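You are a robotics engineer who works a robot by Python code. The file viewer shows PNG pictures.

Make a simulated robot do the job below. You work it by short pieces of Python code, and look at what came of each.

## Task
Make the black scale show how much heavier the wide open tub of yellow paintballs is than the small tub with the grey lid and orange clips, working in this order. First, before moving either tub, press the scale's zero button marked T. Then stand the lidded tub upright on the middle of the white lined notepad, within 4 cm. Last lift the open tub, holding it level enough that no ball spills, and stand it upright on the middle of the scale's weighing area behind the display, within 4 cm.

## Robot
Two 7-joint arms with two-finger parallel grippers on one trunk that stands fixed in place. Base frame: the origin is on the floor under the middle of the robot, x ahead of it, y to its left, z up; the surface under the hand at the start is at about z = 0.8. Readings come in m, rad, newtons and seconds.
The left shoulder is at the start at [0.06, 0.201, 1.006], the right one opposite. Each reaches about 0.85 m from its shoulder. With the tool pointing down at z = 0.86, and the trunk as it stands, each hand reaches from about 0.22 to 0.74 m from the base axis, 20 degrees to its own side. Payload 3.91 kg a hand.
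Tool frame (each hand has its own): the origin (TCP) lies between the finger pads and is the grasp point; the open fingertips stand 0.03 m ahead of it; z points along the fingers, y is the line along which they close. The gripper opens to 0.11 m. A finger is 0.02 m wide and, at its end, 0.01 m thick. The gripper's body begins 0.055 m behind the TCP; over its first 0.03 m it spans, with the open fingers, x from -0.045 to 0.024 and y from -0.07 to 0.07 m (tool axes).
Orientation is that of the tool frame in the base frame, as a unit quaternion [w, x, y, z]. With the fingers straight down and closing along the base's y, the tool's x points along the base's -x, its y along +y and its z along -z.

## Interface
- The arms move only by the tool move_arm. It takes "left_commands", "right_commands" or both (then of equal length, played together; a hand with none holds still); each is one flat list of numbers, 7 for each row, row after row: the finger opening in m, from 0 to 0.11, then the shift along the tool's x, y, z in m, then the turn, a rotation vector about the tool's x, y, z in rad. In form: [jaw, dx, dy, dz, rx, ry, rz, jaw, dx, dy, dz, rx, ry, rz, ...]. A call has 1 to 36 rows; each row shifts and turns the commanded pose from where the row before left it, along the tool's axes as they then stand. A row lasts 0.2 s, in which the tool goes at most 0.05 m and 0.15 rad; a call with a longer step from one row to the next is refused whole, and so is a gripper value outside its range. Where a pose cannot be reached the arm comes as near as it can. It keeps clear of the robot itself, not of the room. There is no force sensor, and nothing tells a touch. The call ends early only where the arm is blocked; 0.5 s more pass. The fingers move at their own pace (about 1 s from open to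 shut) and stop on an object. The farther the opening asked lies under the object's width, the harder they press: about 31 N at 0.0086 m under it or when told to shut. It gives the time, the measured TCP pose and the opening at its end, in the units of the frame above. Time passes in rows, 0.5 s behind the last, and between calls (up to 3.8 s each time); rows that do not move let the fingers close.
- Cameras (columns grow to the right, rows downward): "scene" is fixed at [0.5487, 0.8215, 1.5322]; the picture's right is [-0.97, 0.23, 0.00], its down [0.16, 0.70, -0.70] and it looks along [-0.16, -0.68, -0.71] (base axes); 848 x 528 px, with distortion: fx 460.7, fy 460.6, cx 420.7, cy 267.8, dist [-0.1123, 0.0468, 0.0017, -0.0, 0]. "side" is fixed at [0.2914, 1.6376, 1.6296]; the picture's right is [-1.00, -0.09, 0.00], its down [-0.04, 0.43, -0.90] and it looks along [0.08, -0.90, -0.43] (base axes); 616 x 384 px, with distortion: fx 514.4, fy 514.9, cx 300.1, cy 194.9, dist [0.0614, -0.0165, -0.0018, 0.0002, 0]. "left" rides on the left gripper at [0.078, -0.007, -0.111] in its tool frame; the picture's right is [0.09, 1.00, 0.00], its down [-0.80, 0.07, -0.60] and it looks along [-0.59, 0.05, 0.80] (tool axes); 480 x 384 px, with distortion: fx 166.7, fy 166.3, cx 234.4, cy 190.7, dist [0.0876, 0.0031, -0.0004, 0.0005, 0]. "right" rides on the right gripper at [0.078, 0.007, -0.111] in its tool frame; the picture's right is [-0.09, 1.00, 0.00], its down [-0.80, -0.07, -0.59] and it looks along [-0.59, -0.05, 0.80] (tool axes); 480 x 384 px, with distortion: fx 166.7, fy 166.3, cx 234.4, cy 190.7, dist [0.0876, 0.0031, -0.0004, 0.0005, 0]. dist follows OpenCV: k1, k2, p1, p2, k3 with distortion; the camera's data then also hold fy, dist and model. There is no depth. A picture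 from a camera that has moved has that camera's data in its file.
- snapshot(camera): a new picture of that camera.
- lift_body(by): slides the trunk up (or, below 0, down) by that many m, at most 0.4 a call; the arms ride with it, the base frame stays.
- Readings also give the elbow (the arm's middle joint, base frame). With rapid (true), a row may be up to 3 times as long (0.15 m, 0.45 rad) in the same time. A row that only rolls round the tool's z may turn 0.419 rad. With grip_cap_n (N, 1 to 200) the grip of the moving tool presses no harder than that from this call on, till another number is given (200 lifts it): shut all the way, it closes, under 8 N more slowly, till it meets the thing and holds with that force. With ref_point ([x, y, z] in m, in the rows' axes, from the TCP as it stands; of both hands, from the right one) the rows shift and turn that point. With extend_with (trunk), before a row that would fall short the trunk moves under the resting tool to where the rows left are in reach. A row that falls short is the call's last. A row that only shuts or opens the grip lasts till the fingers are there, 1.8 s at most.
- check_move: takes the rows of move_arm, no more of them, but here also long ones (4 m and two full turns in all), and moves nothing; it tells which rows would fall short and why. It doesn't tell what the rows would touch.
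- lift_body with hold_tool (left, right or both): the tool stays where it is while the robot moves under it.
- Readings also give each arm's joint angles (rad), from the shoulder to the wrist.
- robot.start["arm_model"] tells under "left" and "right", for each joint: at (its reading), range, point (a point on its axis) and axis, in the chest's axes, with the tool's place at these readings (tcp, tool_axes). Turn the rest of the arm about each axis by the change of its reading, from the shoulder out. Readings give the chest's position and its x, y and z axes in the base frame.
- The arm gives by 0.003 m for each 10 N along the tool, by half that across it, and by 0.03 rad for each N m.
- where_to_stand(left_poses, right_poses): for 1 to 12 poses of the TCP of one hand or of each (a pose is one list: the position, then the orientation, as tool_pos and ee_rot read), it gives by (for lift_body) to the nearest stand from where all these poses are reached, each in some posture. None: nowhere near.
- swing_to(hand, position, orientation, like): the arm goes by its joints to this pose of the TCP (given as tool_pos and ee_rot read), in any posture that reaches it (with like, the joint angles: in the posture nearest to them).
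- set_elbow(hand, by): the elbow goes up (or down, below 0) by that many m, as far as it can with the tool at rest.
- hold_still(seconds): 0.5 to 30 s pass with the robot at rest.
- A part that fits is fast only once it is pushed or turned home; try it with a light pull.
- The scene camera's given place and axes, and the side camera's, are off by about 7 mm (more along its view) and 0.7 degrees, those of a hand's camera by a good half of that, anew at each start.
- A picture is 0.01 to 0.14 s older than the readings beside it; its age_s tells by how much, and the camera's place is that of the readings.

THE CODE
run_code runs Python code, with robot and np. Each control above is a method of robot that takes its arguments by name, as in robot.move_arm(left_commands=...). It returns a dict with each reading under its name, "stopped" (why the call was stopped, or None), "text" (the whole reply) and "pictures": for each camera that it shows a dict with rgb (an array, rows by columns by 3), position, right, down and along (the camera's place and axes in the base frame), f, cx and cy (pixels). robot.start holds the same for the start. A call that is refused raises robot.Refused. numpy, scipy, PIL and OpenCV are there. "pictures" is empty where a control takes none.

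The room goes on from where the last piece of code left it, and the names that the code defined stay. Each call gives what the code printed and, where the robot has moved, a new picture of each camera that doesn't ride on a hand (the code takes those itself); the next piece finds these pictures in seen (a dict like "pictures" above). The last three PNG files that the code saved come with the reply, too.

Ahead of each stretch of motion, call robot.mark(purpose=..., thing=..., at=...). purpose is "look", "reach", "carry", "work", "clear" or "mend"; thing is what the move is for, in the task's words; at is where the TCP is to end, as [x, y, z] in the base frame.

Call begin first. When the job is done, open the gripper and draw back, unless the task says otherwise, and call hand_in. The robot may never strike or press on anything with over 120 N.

Request:
begin()

```text
The code runs in /workdir/runs/start0.
clock: 0.0
left_tool_pos: [0.2528, 0.3666, 1.0972]
left_ee_rot: [-0.001, 0.0, 1.0, -0.001]
left_finger_gap: 0.1101
left_joint angles: [0.185, -0.339, -0.056, 1.857, -0.358, 1.538, -0.241]
left_elbow: [-0.05, 0.2917, 1.3123]
right_tool_pos: [0.3704, 0.0665, 1.1456]
right_ee_rot: [0.0, 0.001, 1.0, -0.001]
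right_finger_gap: 0.11
right_joint angles: [-0.922, 0.546, -0.082, 1.206, -0.187, 1.655, 0.857]
right_elbow: [0.1646, -0.1705, 1.3239]
trunk travel left (down, up): [-0.45, 0.14]
chest position: [0.0019, 0.0015, 1.0059]
chest axes: [[1.0, 0.0, -0.0009], [0.0, 1.0, -0.0009], [0.0009, 0.0009, 1.0]]
at 0 s; pictures: scene, side
```

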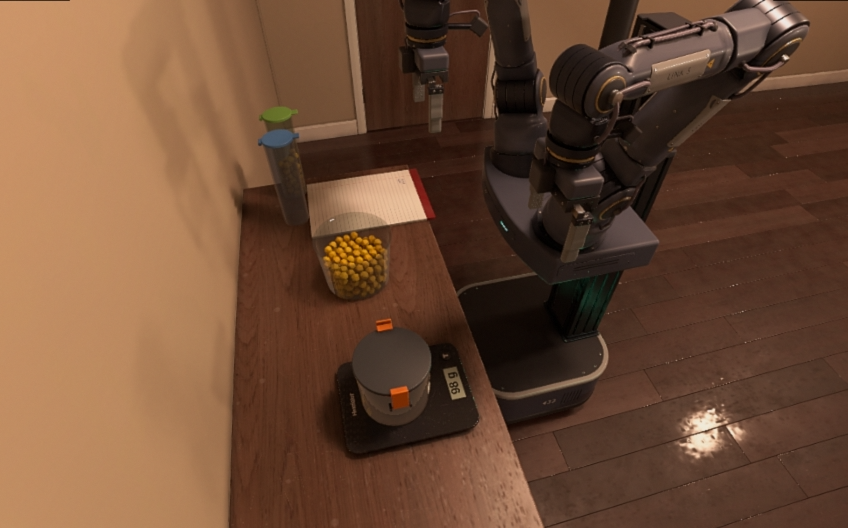

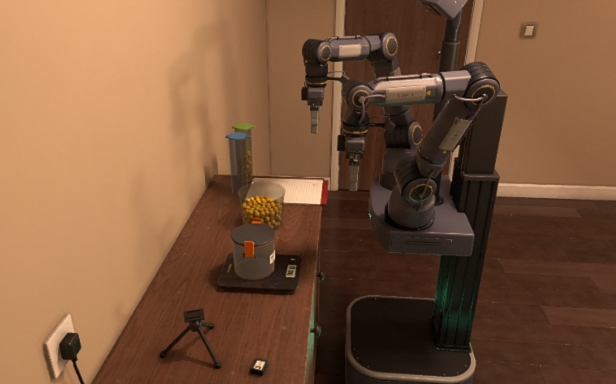

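```python
import numpy as np, cv2
from PIL import Image
print(robot.start.keys())
P0=robot.start['pictures']
for k,v in P0.items(): print(k,{a:b for a,b in v.items() if a!='rgb'})
def up(pic,box,s,name):
    im=Image.fromarray(pic['rgb']).crop(box); im=im.resize((im.width*s,im.height*s),Image.BICUBIC); im.save(name)
up(P0['scene'],(300,290,510,470),5,'a.png')
L0=robot.snapshot(camera='left')['pictures']['left']; R0=robot.snapshot(camera='right')['pictures']['right']
Image.fromarray(np.hstack([L0['rgb'],R0['rgb']])).resize((1920,768),Image.BICUBIC).save('b.png')
up(P0['scene'],(230,90,460,320),4,'c.png')
print({a:b for a,b in L0.items() if a!='rgb'})
print({a:b for a,b in R0.items() if a!='rgb'})
print(robot.start['arm_model'])
```

```text
dict_keys(['stopped', 'text', 'clock', 'left_tool_pos', 'left_ee_rot', 'left_finger_gap', 'left_joint angles', 'left_elbow', 'right_tool_pos', 'right_ee_rot', 'right_finger_gap', 'right_joint angles', 'right_elbow', 'trunk travel left (down, up)', 'chest position', 'chest axes', 'pictures', 'arm_model'])
scene {'position': array([0.5487, 0.8215, 1.5322]), 'right': array([-0.9737,  0.2277,  0.    ]), 'down': array([ 0.1626,  0.6952, -0.7001]), 'along': array([-0.1594, -0.6818, -0.714 ]), 'f': 460.7, 'cx': 420.7, 'cy': 267.8, 'fy': 460.6, 'dist': array([-0.1123,  0.0468,  0.0017, -0.    ,  0.    ]), 'model': 'radial', 'age_s': 0.109}
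right {'position': array([0.2951, 0.0722, 1.2568]), 'right': array([ 0.0895,  0.996 , -0.0014]), 'down': array([ 0.8016, -0.0712,  0.5935]), 'along': array([ 0.591 , -0.0543, -0.8049]), 'f': 166.7, 'cx': 234.4, 'cy': 190.7, 'fy': 166.3, 'dist': array([ 0.0876,  0.0031, -0.0004,  0.0005,  0.    ]), 'model': 'radial', 'age_s': 0.109}
left {'position': array([0.1758, 0.3605, 1.2078]), 'right': array([-0.0877,  0.9961, -0.001 ]), 'down': array([0.8018, 0.0712, 0.5934]), 'along': array([ 0.5912,  0.0512, -0.8049]), 'f': 166.7, 'cx': 234.4, 'cy': 190.7, 'fy': 166.3, 'dist': array([ 0.0876,  0.0031, -0.0004,  0.0005,  0.    ]), 'model': 'radial', 'age_s': 0.137}
side {'position': array([0.2914, 1.6376, 1.6296]), 'right': array([-0.9963, -0.0855,  0.    ]), 'down': array([-0.0368,  0.4286, -0.9027]), 'along': array([ 0.0772, -0.8994, -0.4302]), 'f': 514.4, 'cx': 300.1, 'cy': 194.9, 'fy': 514.9, 'dist': array([ 0.0614, -0.0165, -0.0018,  0.0002,  0.    ]), 'model': 'radial', 'age_s': 0.138}
{'position': array([0.1758, 0.3605, 1.2078]), 'right': array([-0.0877,  0.9961, -0.001 ]), 'down': array([0.8018, 0.0712, 0.5934]), 'along': array([ 0.5912,  0.0512, -0.8049]), 'f': 166.7, 'cx': 234.4, 'cy': 190.7, 'fy': 166.3, 'dist': array([ 0.0876,  0.0031, -0.0004,  0.0005,  0.    ]), 'model': 'radial', 'age_s': 0.137}
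{'position': array([0.2951, 0.0722, 1.2568]), 'right': array([ 0.0895,  0.996 , -0.0014]), 'down': array([ 0.8016, -0.0712,  0.5935]), 'along': array([ 0.591 , -0.0543, -0.8049]), 'f': 166.7, 'cx': 234.4, 'cy': 190.7, 'fy': 166.3, 'dist': array([ 0.0876,  0.0031, -0.0004,  0.0005,  0.    ]), 'model': 'radial', 'age_s': 0.109}
{'left': {'at': [0.18483, -0.3379, -0.05603, 1.85755, -0.35849, 1.53781, -0.24155], 'range': [[-2.25147, 2.25147], [-1.46608, 2.05949], [-2.56563, 2.56563], [0.03491, 2.6529], [-2.86234, 2.86234], [-2.00713, 2.00713], [-3.00197, 3.00197]], 'point': [[0.0592, 0.1454, -0.1508], [0.0591, 0.2005, 0.0005], [0.026, 0.2274, 0.0924], [-0.0513, 0.2902, 0.3071], [0.0456, 0.3141, 0.3038], [0.2515, 0.3648, 0.297], [0.2515, 0.3648, 0.227]], 'axis': [[-0.0008, 0.342, 0.9397], [-0.1834, 0.9237, -0.3364], [0.3267, -0.2655, -0.9071], [-0.235, 0.9068, -0.35], [-0.9705, -0.239, 0.0322], [-0.2392, 0.971, 0.0007], [-0.0006, -0.0008, 1.0]], 'slides': [False, False, False, False, False, False, False], 'tcp': [0.2516, 0.365, 0.092], 'tool_axes': [[-1.0, 0.0001, -0.0006], [0.0001, 1.0, 0.0008], [0.0006, 0.0008, -1.0]]}, 'right': {'at': [-0.92101, 0.54594, -0.08186, 1.20637, -0.18762, 1.65405, 0.85626], 'range': [[-2.25147, 2.25147], [-1.46608, 2.05949], [-2.56563, 2.56563], [0.03491, 2.6529], [-2.86234, 2.86234], [-2.00713, 2.00713], [-3.00197, 3.00197]], 'point': [[0.0592, -0.147, -0.151], [0.0591, -0.2023, 0.0001], [0.0909, -0.1928, 0.0959], [0.165, -0.1704, 0.3195], [0.2303, -0.0954, 0.328], [0.3691, 0.064, 0.3461], [0.3692, 0.0642, 0.2761]], 'axis': [[0.0008, 0.3438, -0.9391], [-0.7964, 0.5681, 0.2073], [0.3133, 0.0944, 0.945], [-0.7515, 0.633, 0.1859], [0.6542, 0.7515, 0.0853], [-0.7543, 0.6566, 0.0001], [0.0013, 0.0016, -1.0]], 'slides': [False, False, False, False, False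, False, False], 'tcp': [0.3694, 0.0644, 0.1411], 'tool_axes': [[-1.0, 0.0017, -0.0013], [0.0017, 1.0, 0.0016], [0.0013, 0.0016, -1.0]]}}
at 0 s; pictures: a.png, b.png, c.png
```

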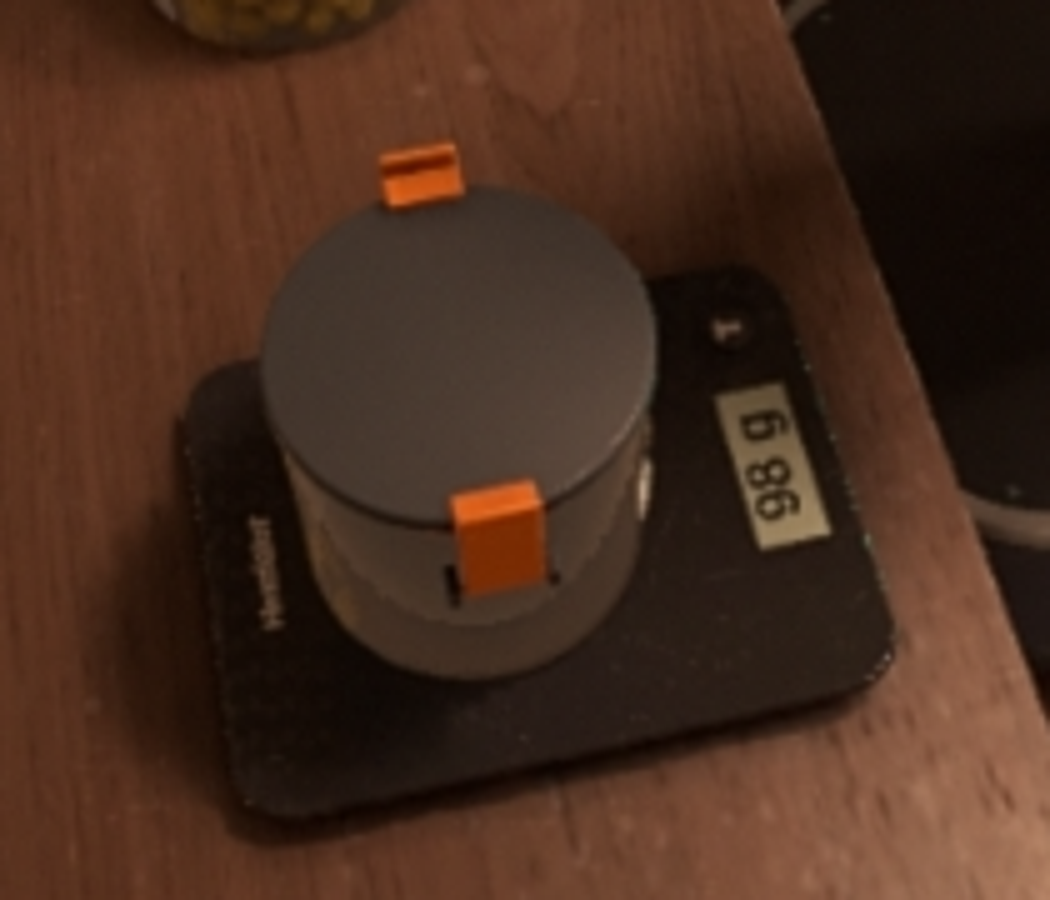

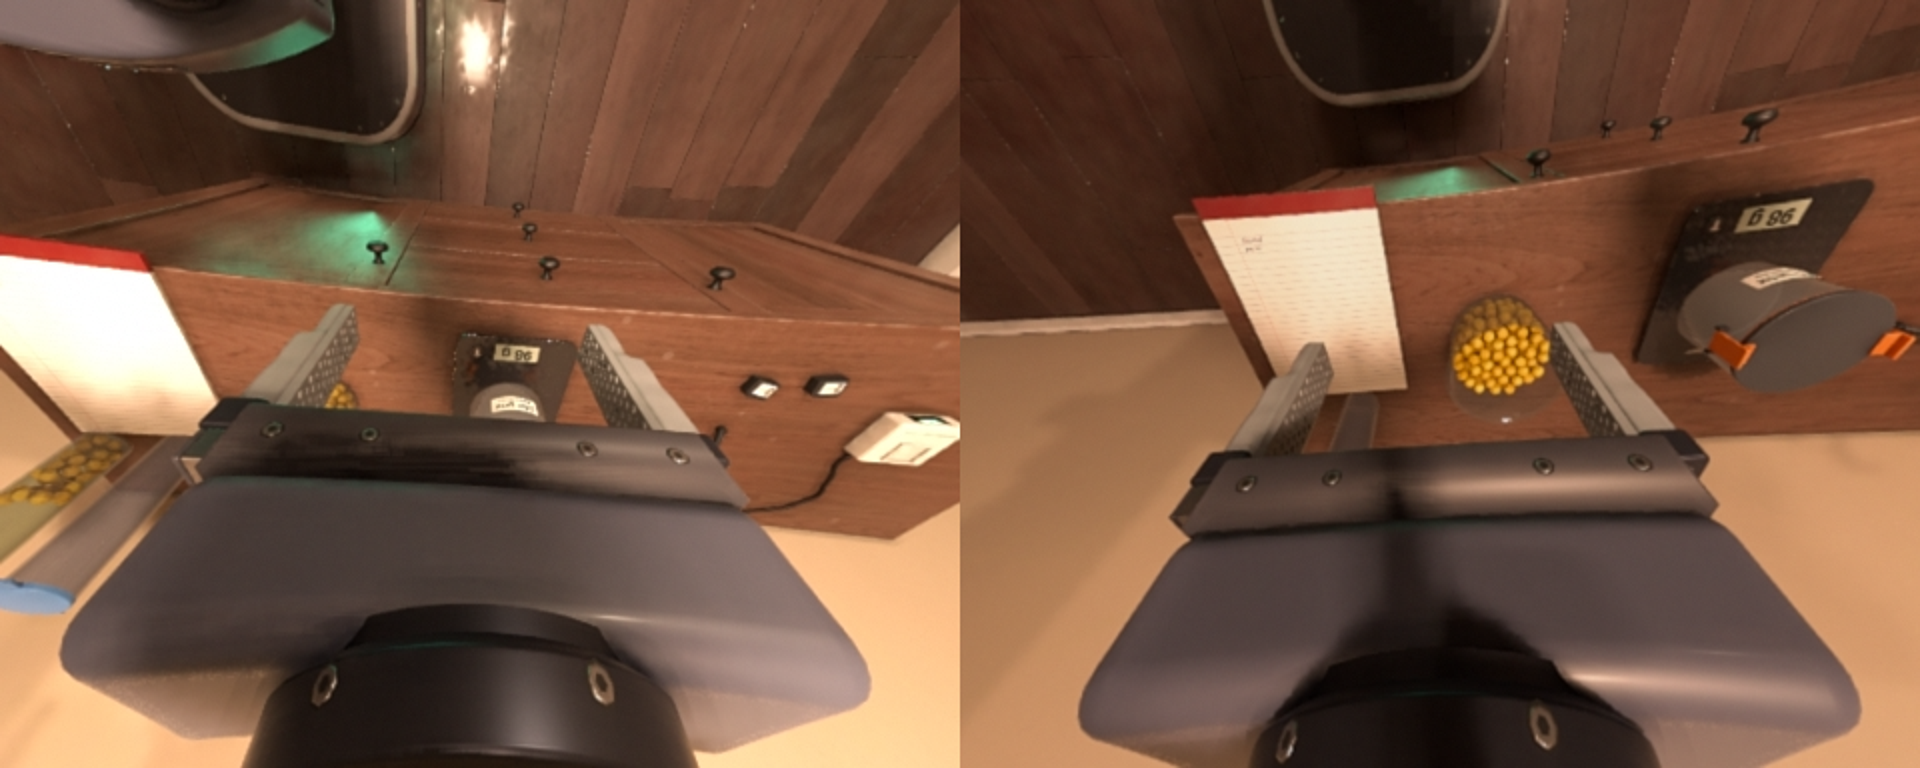

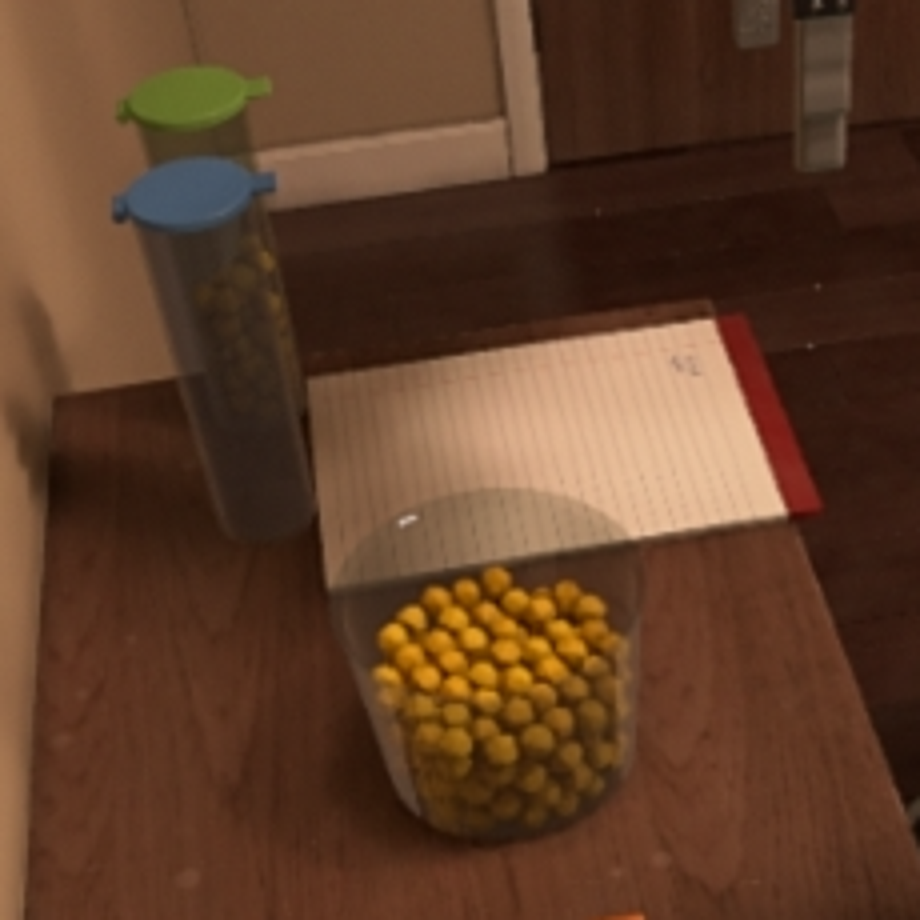

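```python
from scipy.spatial.transform import Rotation as Rot
from scipy.optimize import least_squares
from PIL import ImageDraw
def K(p): return np.array([[p['f'],0,p['cx']],[0,p.get('fy',p['f']),p['cy']],[0,0,1.]])
def Rm(p):
    R=np.array([p['right'],p['down'],p['along']],float); u,s,vt=np.linalg.svd(R); return u@vt
def ray(p,uv):
    n=cv2.undistortPointsIter(np.array([[uv]],float),K(p),np.array(p['dist'],float),None,None,(3,100,1e-10))[0,0]
    d=Rm(p).T@np.array([n[0],n[1],1]); return np.array(p['position'],float),d/np.linalg.norm(d)
def onz(p,uv,z):
    o,d=ray(p,uv); return o+d*(z-o[2])/d[2]
def proj(p,X):
    X=np.atleast_2d(np.array(X,float)); Y=(X-p['position'])@Rm(p).T
    return cv2.projectPoints(Y,np.zeros(3),np.zeros(3),K(p),np.array(p['dist'],float))[0][:,0]
def tri(obs):
    A=np.zeros((3,3));b=np.zeros(3)
    for p,uv in obs:
        o,d=ray(p,uv);M=np.eye(3)-np.outer(d,d);A+=M;b+=M@o
    X=np.linalg.solve(A,b)
    return X,[np.round(proj(p,X)[0]-uv,1) for p,uv in obs]
def crop(pic,box,s,name=None,pts=None,gamma=1.0,grid=10):
    a=(255*(pic['rgb']/255.)**gamma).astype(np.uint8)
    im=Image.fromarray(a).crop(box); im=im.resize((im.width*s,im.height*s),Image.BICUBIC)
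    d=ImageDraw.Draw(im)
    if grid:
        for x in range((box[0]//grid+1)*grid,box[2],grid):
            X=(x-box[0]+.5)*s; d.line([(X,0),(X,8)],fill='cyan'); d.text((X-8,9),str(x),fill='cyan')
        for y in range((box[1]//grid+1)*grid,box[3],grid):
            Y=(y-box[1]+.5)*s; d.line([(0,Y),(8,Y)],fill='cyan'); d.text((9,Y-5),str(y),fill='cyan')
    if pts is not None:
        for u,v in proj(pic,pts):
            X=(u-box[0]+.5)*s;Y=(v-box[1]+.5)*s; d.ellipse([X-1.5,Y-1.5,X+1.5,Y+1.5],fill='lime')
    if name: im.save(name)
    return im
S0=P0['scene'];D0=P0['side']
crop(D0,(205,115,340,305),6,'a.png',gamma=.7)
crop(R0,(385-240,25,480,125),4,'b.png',gamma=.7) if False else None
crop(R0,(330,35,480,110),8,'b.png',gamma=.7)
crop(L0,(215,150,300,215),12,'c.png',gamma=.7)
```

```text
at 0 s; pictures: a.png, b.png, c.png
```

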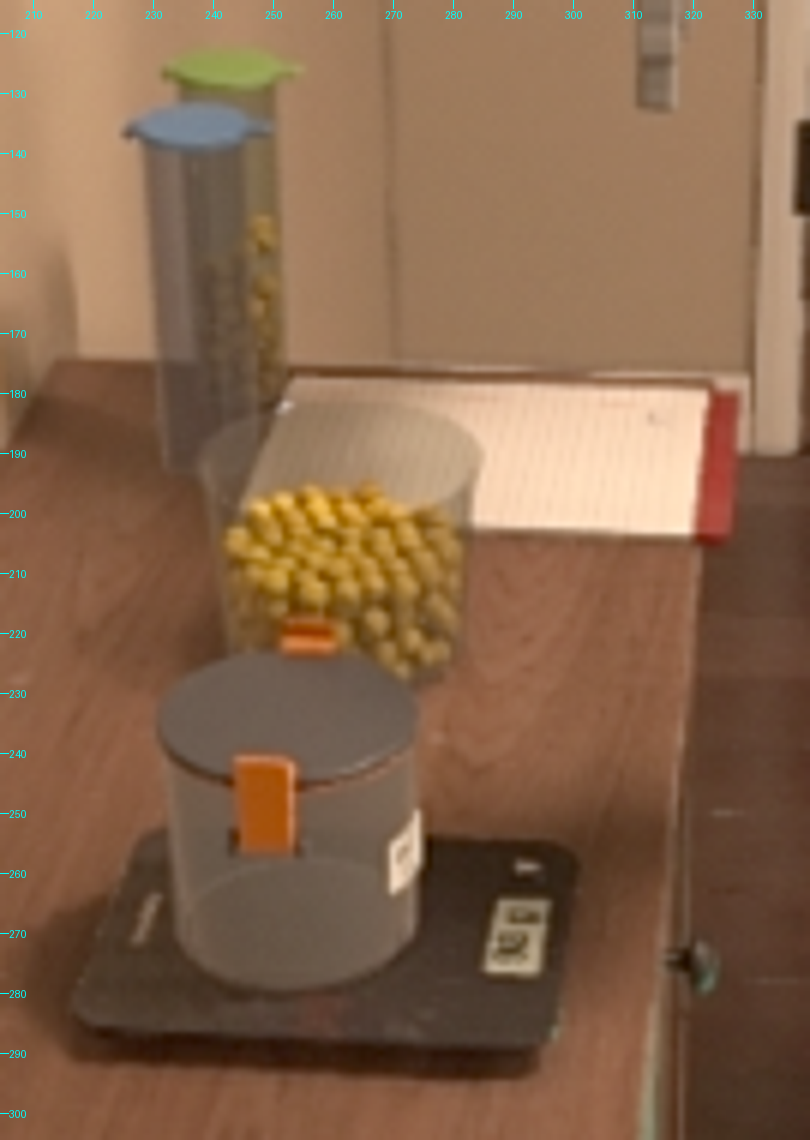

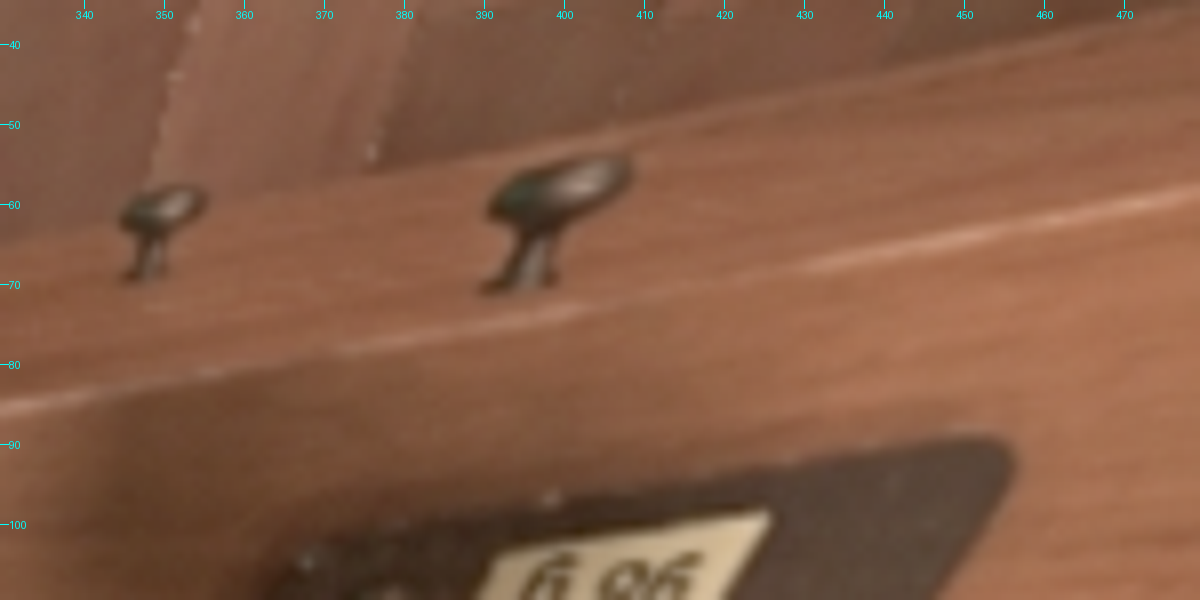

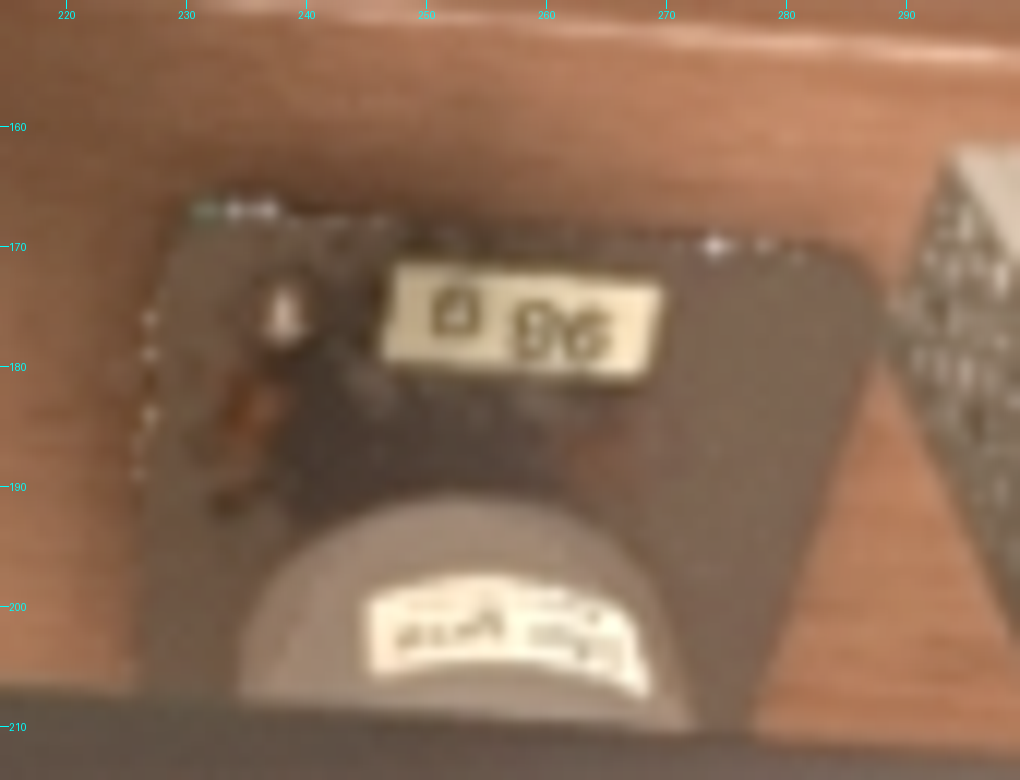

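```python
crop(R0,(330,80,480,205),8,'a.png',gamma=.8)
crop(R0,(95,80,310,230),6,'b.png',gamma=.9)
crop(S0,(325,305,490,465),7,'c.png',gamma=.7)
```

```text
at 0 s; pictures: a.png, b.png, c.png
```

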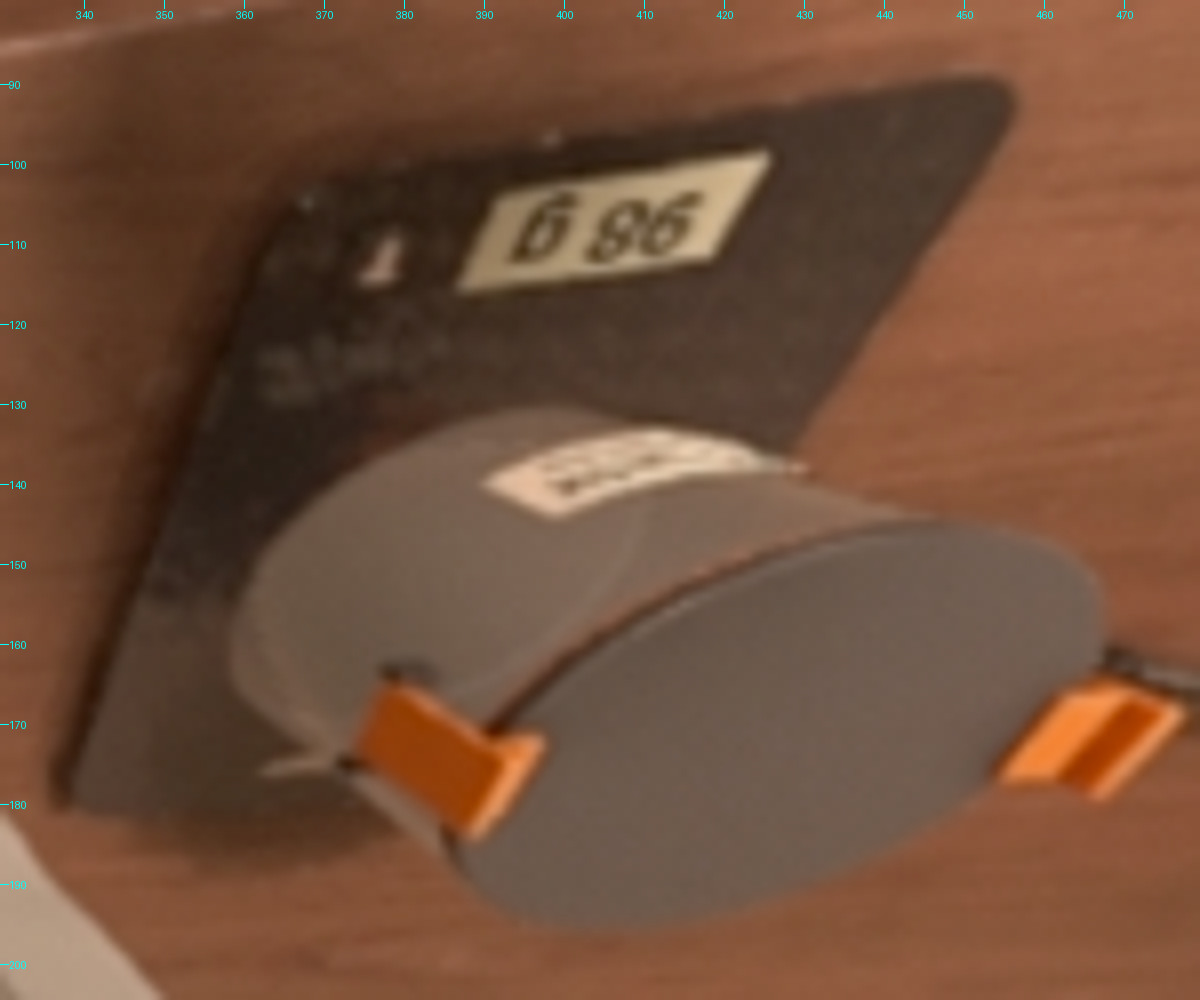

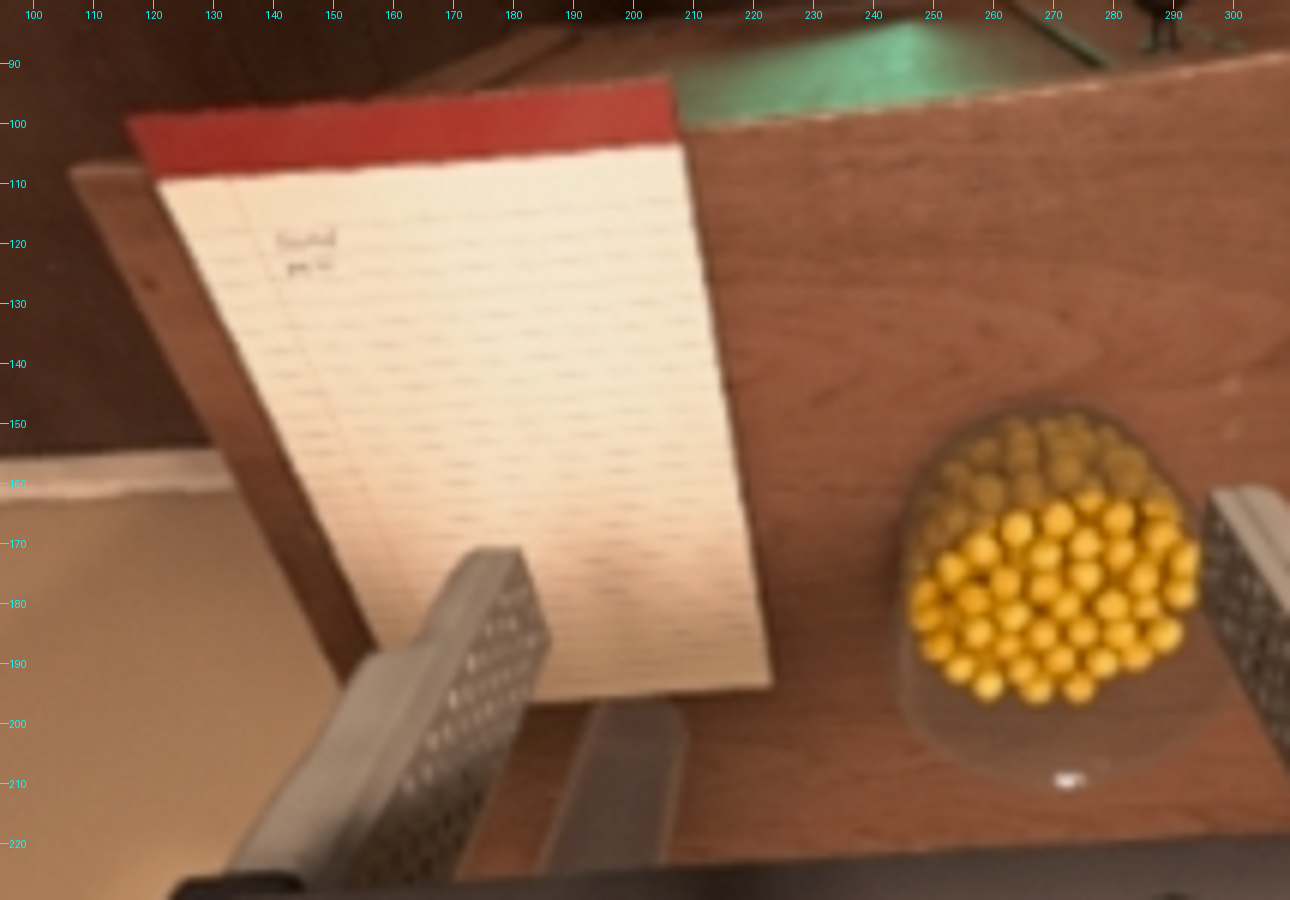

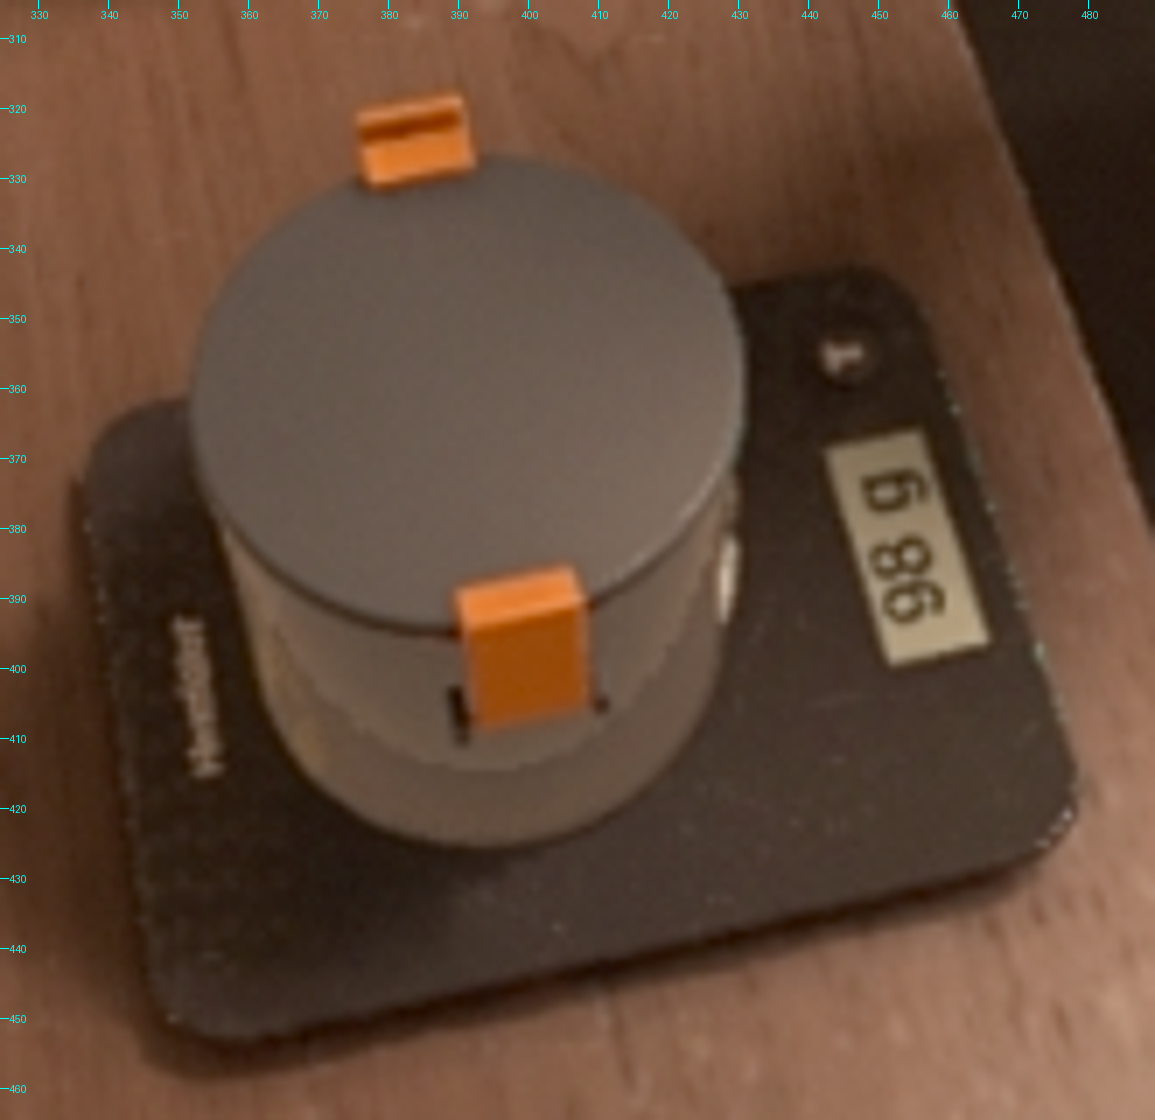

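```python
cams={'S':S0,'D':D0,'L':L0,'R':R0}
obs={'T':{'S':(445,355.3),'D':(292.5,258.8),'L':(238,175.8),'R':(377,112)},
'd1':{'S':(456,365.7),'D':(296.5,264.3),'L':(247.6,171.3),'R':(391.5,103.6)},
'd2':{'S':(465.8,396.3),'D':(295,277),'L':(269.8,173.2),'R':(425.8,98.3)},
'd3':{'S':(451.6,399.6),'D':(285.2,276.5),'L':(268,181),'R':(418.5,111.7)},
'd4':{'S':(442.2,368.5),'D':(287.3,264),'L':(246.2,179.3),'R':(386.3,116.2)},
'w1':{'S':(426.5,218.8),'R':(208.3,103.3),'D':(320.3,203.3),'L':(75,135)},
'w2':{'S':(408.5,169),'R':(120.5,110),'D':(322.5,179.5)},
'w3':{'S':(311.8,236.3),'R':(223.3,193.8)},
'w4':{'S':(306.3,184.3),'D':(253,177.5)},
'r1':{'S':(435,217.3),'R':(206,92),'D':(325.5,204.5)},
'r2':{'S':(415.3,168),'R':(115.3,98.8),'D':(327.6,179.8)},
'tc':{'S':(407.5,164.7),'R':(106,107.5)},
}
for k,o in obs.items():
    X,e=tri([(cams[c],uv) for c,uv in o.items()]); print(k,X.round(4),e)
# fingertips in the fixed cameras
def tips(pos,q,gap):
    R=Rot.from_quat([q[1],q[2],q[3],q[0]]).as_matrix()
    return np.array([np.array(pos)+R@np.array([x,s*(gap/2+t),0.03]) for s in(-1,1) for x in(-.01,.01) for t in (0,.01)])
st=robot.start
tp=np.vstack([tips(st['left_tool_pos'],st['left_ee_rot'],.11),tips(st['right_tool_pos'],st['right_ee_rot'],.11)])
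crop(S0,(400,60,610,280),5,'a.png',pts=tp,gamma=.7)
crop(D0,(295,90,375,200),9,'b.png',pts=tp,gamma=.7)
a=crop(L0,(110,130,380,230),5,pts=tp[:8]);b=crop(R0,(110,140,380,240),5,pts=tp[8:])
Image.fromarray(np.vstack([np.array(a),np.array(b)])).save('c.png')
```

```text
T [0.4117 0.3841 0.829 ] [array([-5.4,  5.1]), array([ 3.2, -1. ]), array([-2.4,  2.2]), array([ 3.6, -4.1])]
d1 [0.3981 0.4079 0.8264] [array([-5.6,  5.2]), array([ 3.2, -0.9]), array([-2.6,  2.5]), array([ 4.5, -5.1])]
d2 [0.398  0.4683 0.8254] [array([-5.7,  4.9]), array([ 2.8, -1.1]), array([-2.2,  2. ]), array([ 5.2, -5.5])]
d3 [0.4234 0.4688 0.8255] [array([-6. ,  5.1]), array([ 3.3, -1. ]), array([-2.1,  2.2]), array([ 4.4, -4.8])]
d4 [0.4235 0.4081 0.8265] [array([-5.7,  5.3]), array([ 3.5, -1. ]), array([-2.2,  2.5]), array([ 3.4, -4.4])]
w1 [0.3516 0.0091 0.8237] [array([-2.9,  6.5]), array([ 0.7, -4.6]), array([ 2.3, -0.7]), array([-7.5,  4.5])]
w2 [ 0.3548 -0.1849  0.8413] [array([-3.1,  5.2]), array([-1., -2.]), array([ 1.6, -3.3])]
w3 [0.6115 0.0076 0.84  ] [array([0.4, 0.3]), array([-0.1,  0.3])]
w4 [ 0.6272 -0.2231  0.817 ] [array([-3.9,  3.5]), array([ 3. , -1.8])]
r1 [0.3338 0.0061 0.8275] [array([-4.4,  4.9]), array([-0.2, -2.5]), array([ 2.2, -3. ])]
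r2 [ 0.3352 -0.1855  0.8404] [array([-2.7,  5.4]), array([-1.2, -1.6]), array([ 1.6, -3.3])]
tc [ 0.3482 -0.1953  0.8642] [array([-0.6, -0.3]), array([ 0.2, -0.9])]
at 0 s; pictures: a.png, b.png, c.png
```

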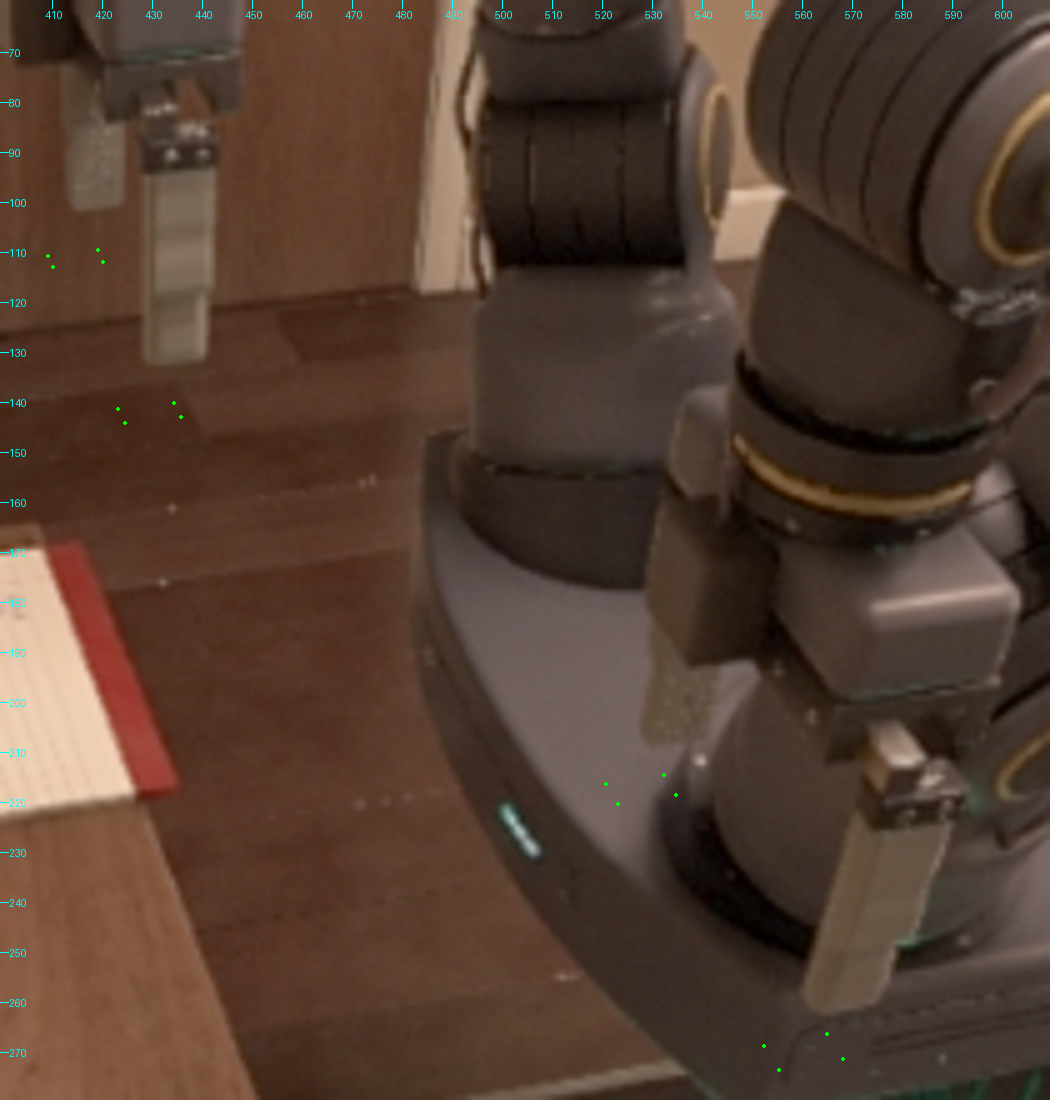

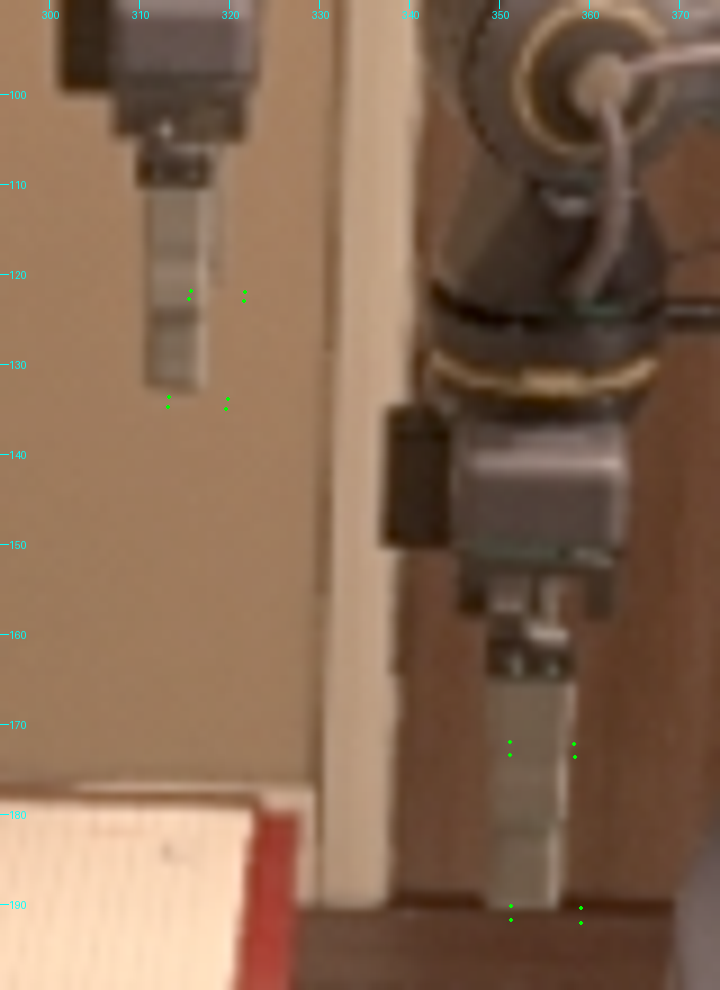

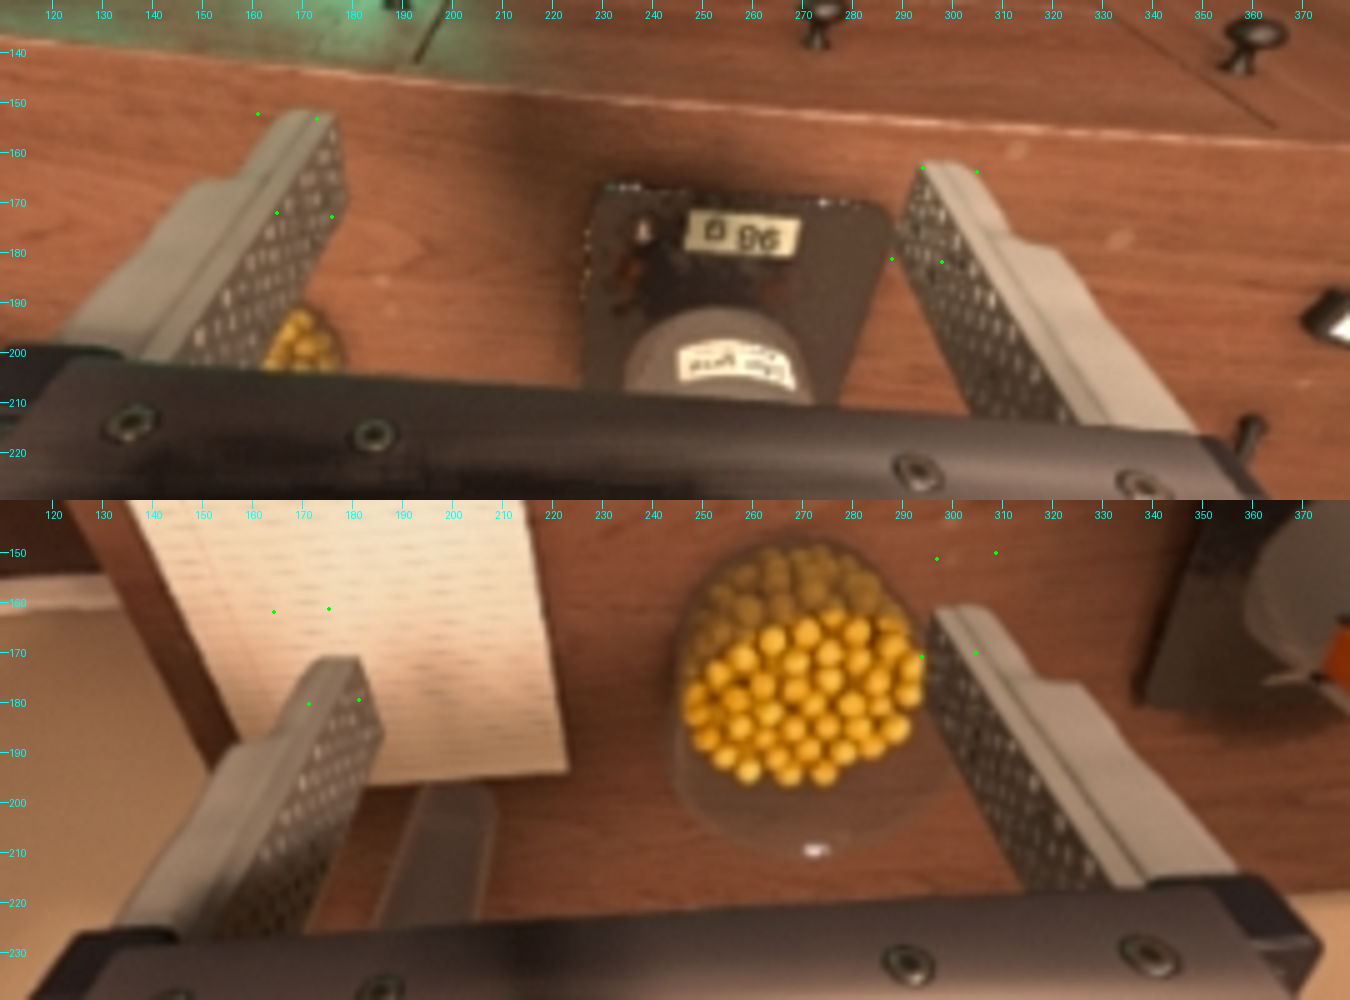

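```python
def q2R(q): return Rot.from_quat([q[1],q[2],q[3],q[0]]).as_matrix()
def tool(st,h,v): return np.array(st[h+'_tool_pos'])+q2R(st[h+'_ee_rot'])@np.array(v,float)
def adj(p,c):
    # c: correction in camera axes: 3 shift, 3 rot
    R=Rm(p); q=dict(p); q['position']=np.array(p['position'])+R.T@c[:3]
    R2=Rot.from_rotvec(c[3:]).as_matrix()@R; q['right'],q['down'],q['along']=R2; return q
views={'S':(S0,'S'),'D':(D0,'D'),'L':(L0,'L'),'R':(R0,'R')}
ctrl=[('S',tool(st,'right',[0,.064,.03]),(434.5,131.8),1.),('S',tool(st,'right',[0,-.055,.03]),(418.7,101.1),1.),
('S',tool(st,'left',[0,.064,.03]),(568,261.2),1.2),('S',tool(st,'left',[0,-.055,.03]),(534.3,208.2),1.2),
('D',tool(st,'right',[0,.064,.03]),(313.9,132.8),.7),('D',tool(st,'left',[0,.064,.03]),(352.6,190.4),.7),
('L',tool(st,'left',[0,-.055,.03]),(177.8,161.3),1.2),('L',tool(st,'left',[0,.055,.03]),(291.2,170.2),1.2),
('R',tool(st,'right',[0,-.055,.03]),(183.9,178.8),1.2),('R',tool(st,'right',[0,.055,.03]),(295.1,169.7),1.2)]
flat=[['d1','d2','d3','d4'],['w1','w2','w3','w4']]
def BA(verbose=True):
    names=list(obs); cn=['S','D','L','R']
    X0=np.array([tri([(views[c][0],uv) for c,uv in obs[k].items()])[0] for k in names])
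    sig={'S':[.006,.006,.012,.01,.01,.01],'D':[.006,.006,.012,.01,.01,.01],'L':[.004,.004,.005,.006,.006,.006],'R':[.004,.004,.005,.006,.006,.006]}
    def unpack(x):
        C={c:x[6*i:6*i+6] for i,c in enumerate(cn)}; return C,dict(zip(names,x[24:].reshape(-1,3)))
    def res(x):
        C,X=unpack(x); V={v:adj(p,C[c]) for v,(p,c) in views.items()}; r=[]
        for c in cn: r+=list(C[c]/sig[c])
        for k in names:
            for v,uv in obs[k].items(): r+=list((proj(V[v],X[k])[0]-uv)/.6)
        for v,Y,uv,s in ctrl: r+=list((proj(V[v],Y)[0]-uv)/s)
        for g in flat:
            z=np.array([X[k][2] for k in g]); r+=list((z-z.mean())/.0007)
        return np.array(r)
    s=least_squares(res,np.r_[np.zeros(24),X0.ravel()],loss='soft_l1',f_scale=2,x_scale=.01)
    C,X=unpack(s.x); V={v:adj(p,C[c]) for v,(p,c) in views.items()}
    cov=np.linalg.inv(s.jac.T@s.jac); sd=np.sqrt(np.diag(cov))[24:].reshape(-1,3)
    if verbose:
        for c in cn: print(c,C[c].round(4))
        for i,k in enumerate(names): print(k,X[k].round(4),sd[i].round(4),{v:(proj(V[v],X[k])[0]-uv).round(1).tolist() for v,uv in obs[k].items()})
        for v,Y,uv,s_ in ctrl: print(v,(proj(V[v],Y)[0]-uv).round(1))
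    return C,X,V
C,X,V=BA()
```

```text
S [-0.0053  0.0011  0.006   0.0203  0.0037 -0.0044]
D [ 0.0005 -0.0012 -0.0014  0.0047 -0.0049  0.0029]
L [-0.0006  0.0027 -0.0049  0.0018  0.0055  0.0063]
R [-0.0027 -0.006  -0.0078 -0.0037 -0.0009 -0.0008]
T [0.412  0.3878 0.8205] [0.0015 0.0015 0.0022] {'S': [-0.1, -0.1], 'D': [0.1, 0.1], 'L': [0.1, -0.3], 'R': [0.1, 0.3]}
d1 [0.3984 0.4116 0.8181] [0.0015 0.0015 0.0021] {'S': [-0.2, -0.1], 'D': [0.1, 0.2], 'L': [-0.2, 0.1], 'R': [0.2, -0.1]}
d2 [0.3983 0.473  0.818 ] [0.0015 0.0016 0.0021] {'S': [0.1, -0.1], 'D': [-0.4, -0.1], 'L': [0.1, -0.0], 'R': [0.1, -0.1]}
d3 [0.4238 0.4735 0.8182] [0.0016 0.0016 0.0021] {'S': [-0.1, 0.1], 'D': [0.1, 0.0], 'L': [0.1, 0.0], 'R': [-0.1, -0.2]}
d4 [0.4238 0.4121 0.8183] [0.0015 0.0015 0.0021] {'S': [-0.2, 0.1], 'D': [0.3, 0.0], 'L': [0.1, 0.1], 'R': [-0.2, -0.1]}
w1 [0.3514 0.0027 0.808 ] [0.0015 0.0022 0.0027] {'S': [0.3, -0.3], 'R': [0.3, -0.1], 'D': [-0.4, 0.4], 'L': [-0.3, 0.3]}
w2 [ 0.352  -0.2076  0.8083] [0.0018 0.0035 0.0028] {'S': [-0.4, 0.2], 'R': [-0.1, -0.4], 'D': [-0.2, 0.1]}
w3 [0.6244 0.0012 0.8082] [0.0024 0.0026 0.0027] {'S': [0.1, 0.2], 'R': [-0.2, 0.1]}
w4 [ 0.626  -0.2062  0.8082] [0.0025 0.0046 0.0028] {'S': [-0.0, 0.2], 'D': [0.1, -0.3]}
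r1 [3.301e-01 2.000e-04 8.051e-01] [0.0015 0.0022 0.0029] {'S': [0.2, 0.1], 'R': [-0.1, 0.3], 'D': [0.4, -0.1]}
r2 [ 0.331  -0.2077  0.8083] [0.0018 0.0043 0.0041] {'S': [0.4, 0.2], 'R': [-0.1, 0.4], 'D': [0.1, 0.0]}
tc [ 0.3472 -0.243   0.7994] [0.002  0.0052 0.0052] {'S': [-0.2, -0.1], 'R': [0.1, -0.2]}
S [-0.3 -0. ]
S [ 0.1 -0.4]
S [0.1 0.1]
S [0.6 0.2]
D [-0.  -0.1]
D [-0.2 -0.5]
L [ 0.4 -0.3]
L [-0.2  0.2]
R [-0.2 -0.4]
R [-0.2  0. ]
at 0 s; pictures: none, as the robot has not moved
```

```python
S,D,L,R_=V['S'],V['D'],V['L'],V['R']
def circ(c,r,n=72): 
    t=np.linspace(0,2*np.pi,n,endpoint=False); return np.c_[c[0]+r*np.cos(t),c[1]+r*np.sin(t),np.full(n,c[2])]
def fitc(data,x0,fixz=None):
    def res(x):
        z=x[2] if fixz is None else fixz
        P=circ([x[0],x[1],z],x[3],720); r=[]
        for p,uvs in data:
            Q=proj(p,P)
            for uv in uvs:
                d=Q-np.array(uv); i=np.argmin((d**2).sum(1)); t=Q[(i+1)%720]-Q[i-1]; t/=np.linalg.norm(t); r.append(d[i,0]*t[1]-d[i,1]*t[0])
        if fixz is not None: r.append(x[2]-fixz)
        return r
    s=least_squares(res,x0,diff_step=1e-3); return s.x,np.round(s.fun,1)
def px(box,s,l): return [(box[0]+a/s-.5,box[1]+b/s-.5) for a,b in l]
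lid=fitc([(S,px((325,305),7,[(190,410),(230,285),(320,195),(500,156),(620,185),(715,270),(745,380),(700,505),(400,622),(290,575),(215,490)])),
 (R_,px((330,80),8,[(930,520),(1050,540),(1103,600),(1000,770),(800,890),(620,930),(500,900),(600,650),(750,565)])),
 (D,px((205,115),6,[(159,720),(200,675),(290,650),(380,670),(419,715),(370,760),(200,762)]))],[.52,.44,.93,.055])
print('lid',lid)
bot=fitc([(S,px((325,305),7,[(270,720),(330,800),(480,846),(620,810),(700,730)])),(R_,px((330,80),8,[(230,640),(280,530),(400,440),(540,406)])),(L,px((215,150),12,[(240,660),(300,555),(460,497),(600,530)])),(D,px((205,115),6,[(185,950),(290,990),(400,950)]))],[.52,.44,.82,.05],fixz=.818)
print('bot',bot)
for nm,uv in {'c1':(465,432),'c2':(345,455)}.items(): print(nm,onz(S,uv,.818))
for l in [(1077,770),(930,330),(760,280),(170,400),(85,480),(150,980),(260,1040),(1000,875)]:
    print(l,onz(S,px((325,305),7,[l])[0],.818).round(4))
# clips
print(tri([(S,px((325,305),7,[(355,113)])[0]),(R_,px((330,80),8,[(480,838)])[0])]))
print(tri([(S,px((325,305),7,[(462,93)])[0]),(R_,px((330,80),8,[(545,738)])[0])]))
crop(S0,(295,195,410,310),9,'a.png',gamma=.7)
crop(R0,(230,135,315,225),11,'b.png',gamma=.8)
crop(D0,(225,170,300,245),12,'c.png',gamma=.8)
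```

```text
lid (array([0.51397839, 0.4422761 , 0.93191781, 0.05895425]), array([ 0.5, -0.3,  0.2, -0.2,  0.4,  0.6,  0.3, -0.2,  0.2, -0.1, -0. ,
        0.5, -0.2, -0.1, -0.2,  0.4,  0.4, -0.4, -0.3,  0.3,  0.2, -0.6,
       -0.2, -1.1, -0.5, -0.6, -0.5]))
bot (array([0.51535733, 0.44337528, 0.818     , 0.0549005 ]), array([ 0.5,  0.3, -0.7,  0.1,  0.9, -0.5,  0. ,  0.3,  0. ,  0.4, -0.3,
       -0.4, -0.1, -0.4, -0.7, -0.6,  0. ]))
c1 [0.41800501 0.53331224 0.818     ]
c2 [0.6099252  0.52687031 0.818     ]
(1077, 770) [0.3881 0.5097 0.818 ]
(930, 330) [0.3877 0.3843 0.818 ]
(760, 280) [0.4266 0.3591 0.818 ]
(170, 400) [0.582 0.36  0.818]
(85, 480) [0.6059 0.3784 0.818 ]
(150, 980) [0.6063 0.5104 0.818 ]
(260, 1040) [0.5842 0.5295 0.818 ]
(1000, 875) [0.4131 0.5302 0.818 ]
(array([0.52642271, 0.37834204, 0.94668841]), [array([0.2, 0.1]), array([-0.1,  0.2])])
(array([0.49949548, 0.37958591, 0.94622732]), [array([2. , 0.6]), array([-1.2,  1.5])])
at 0 s; pictures: a.png, b.png, c.png
```

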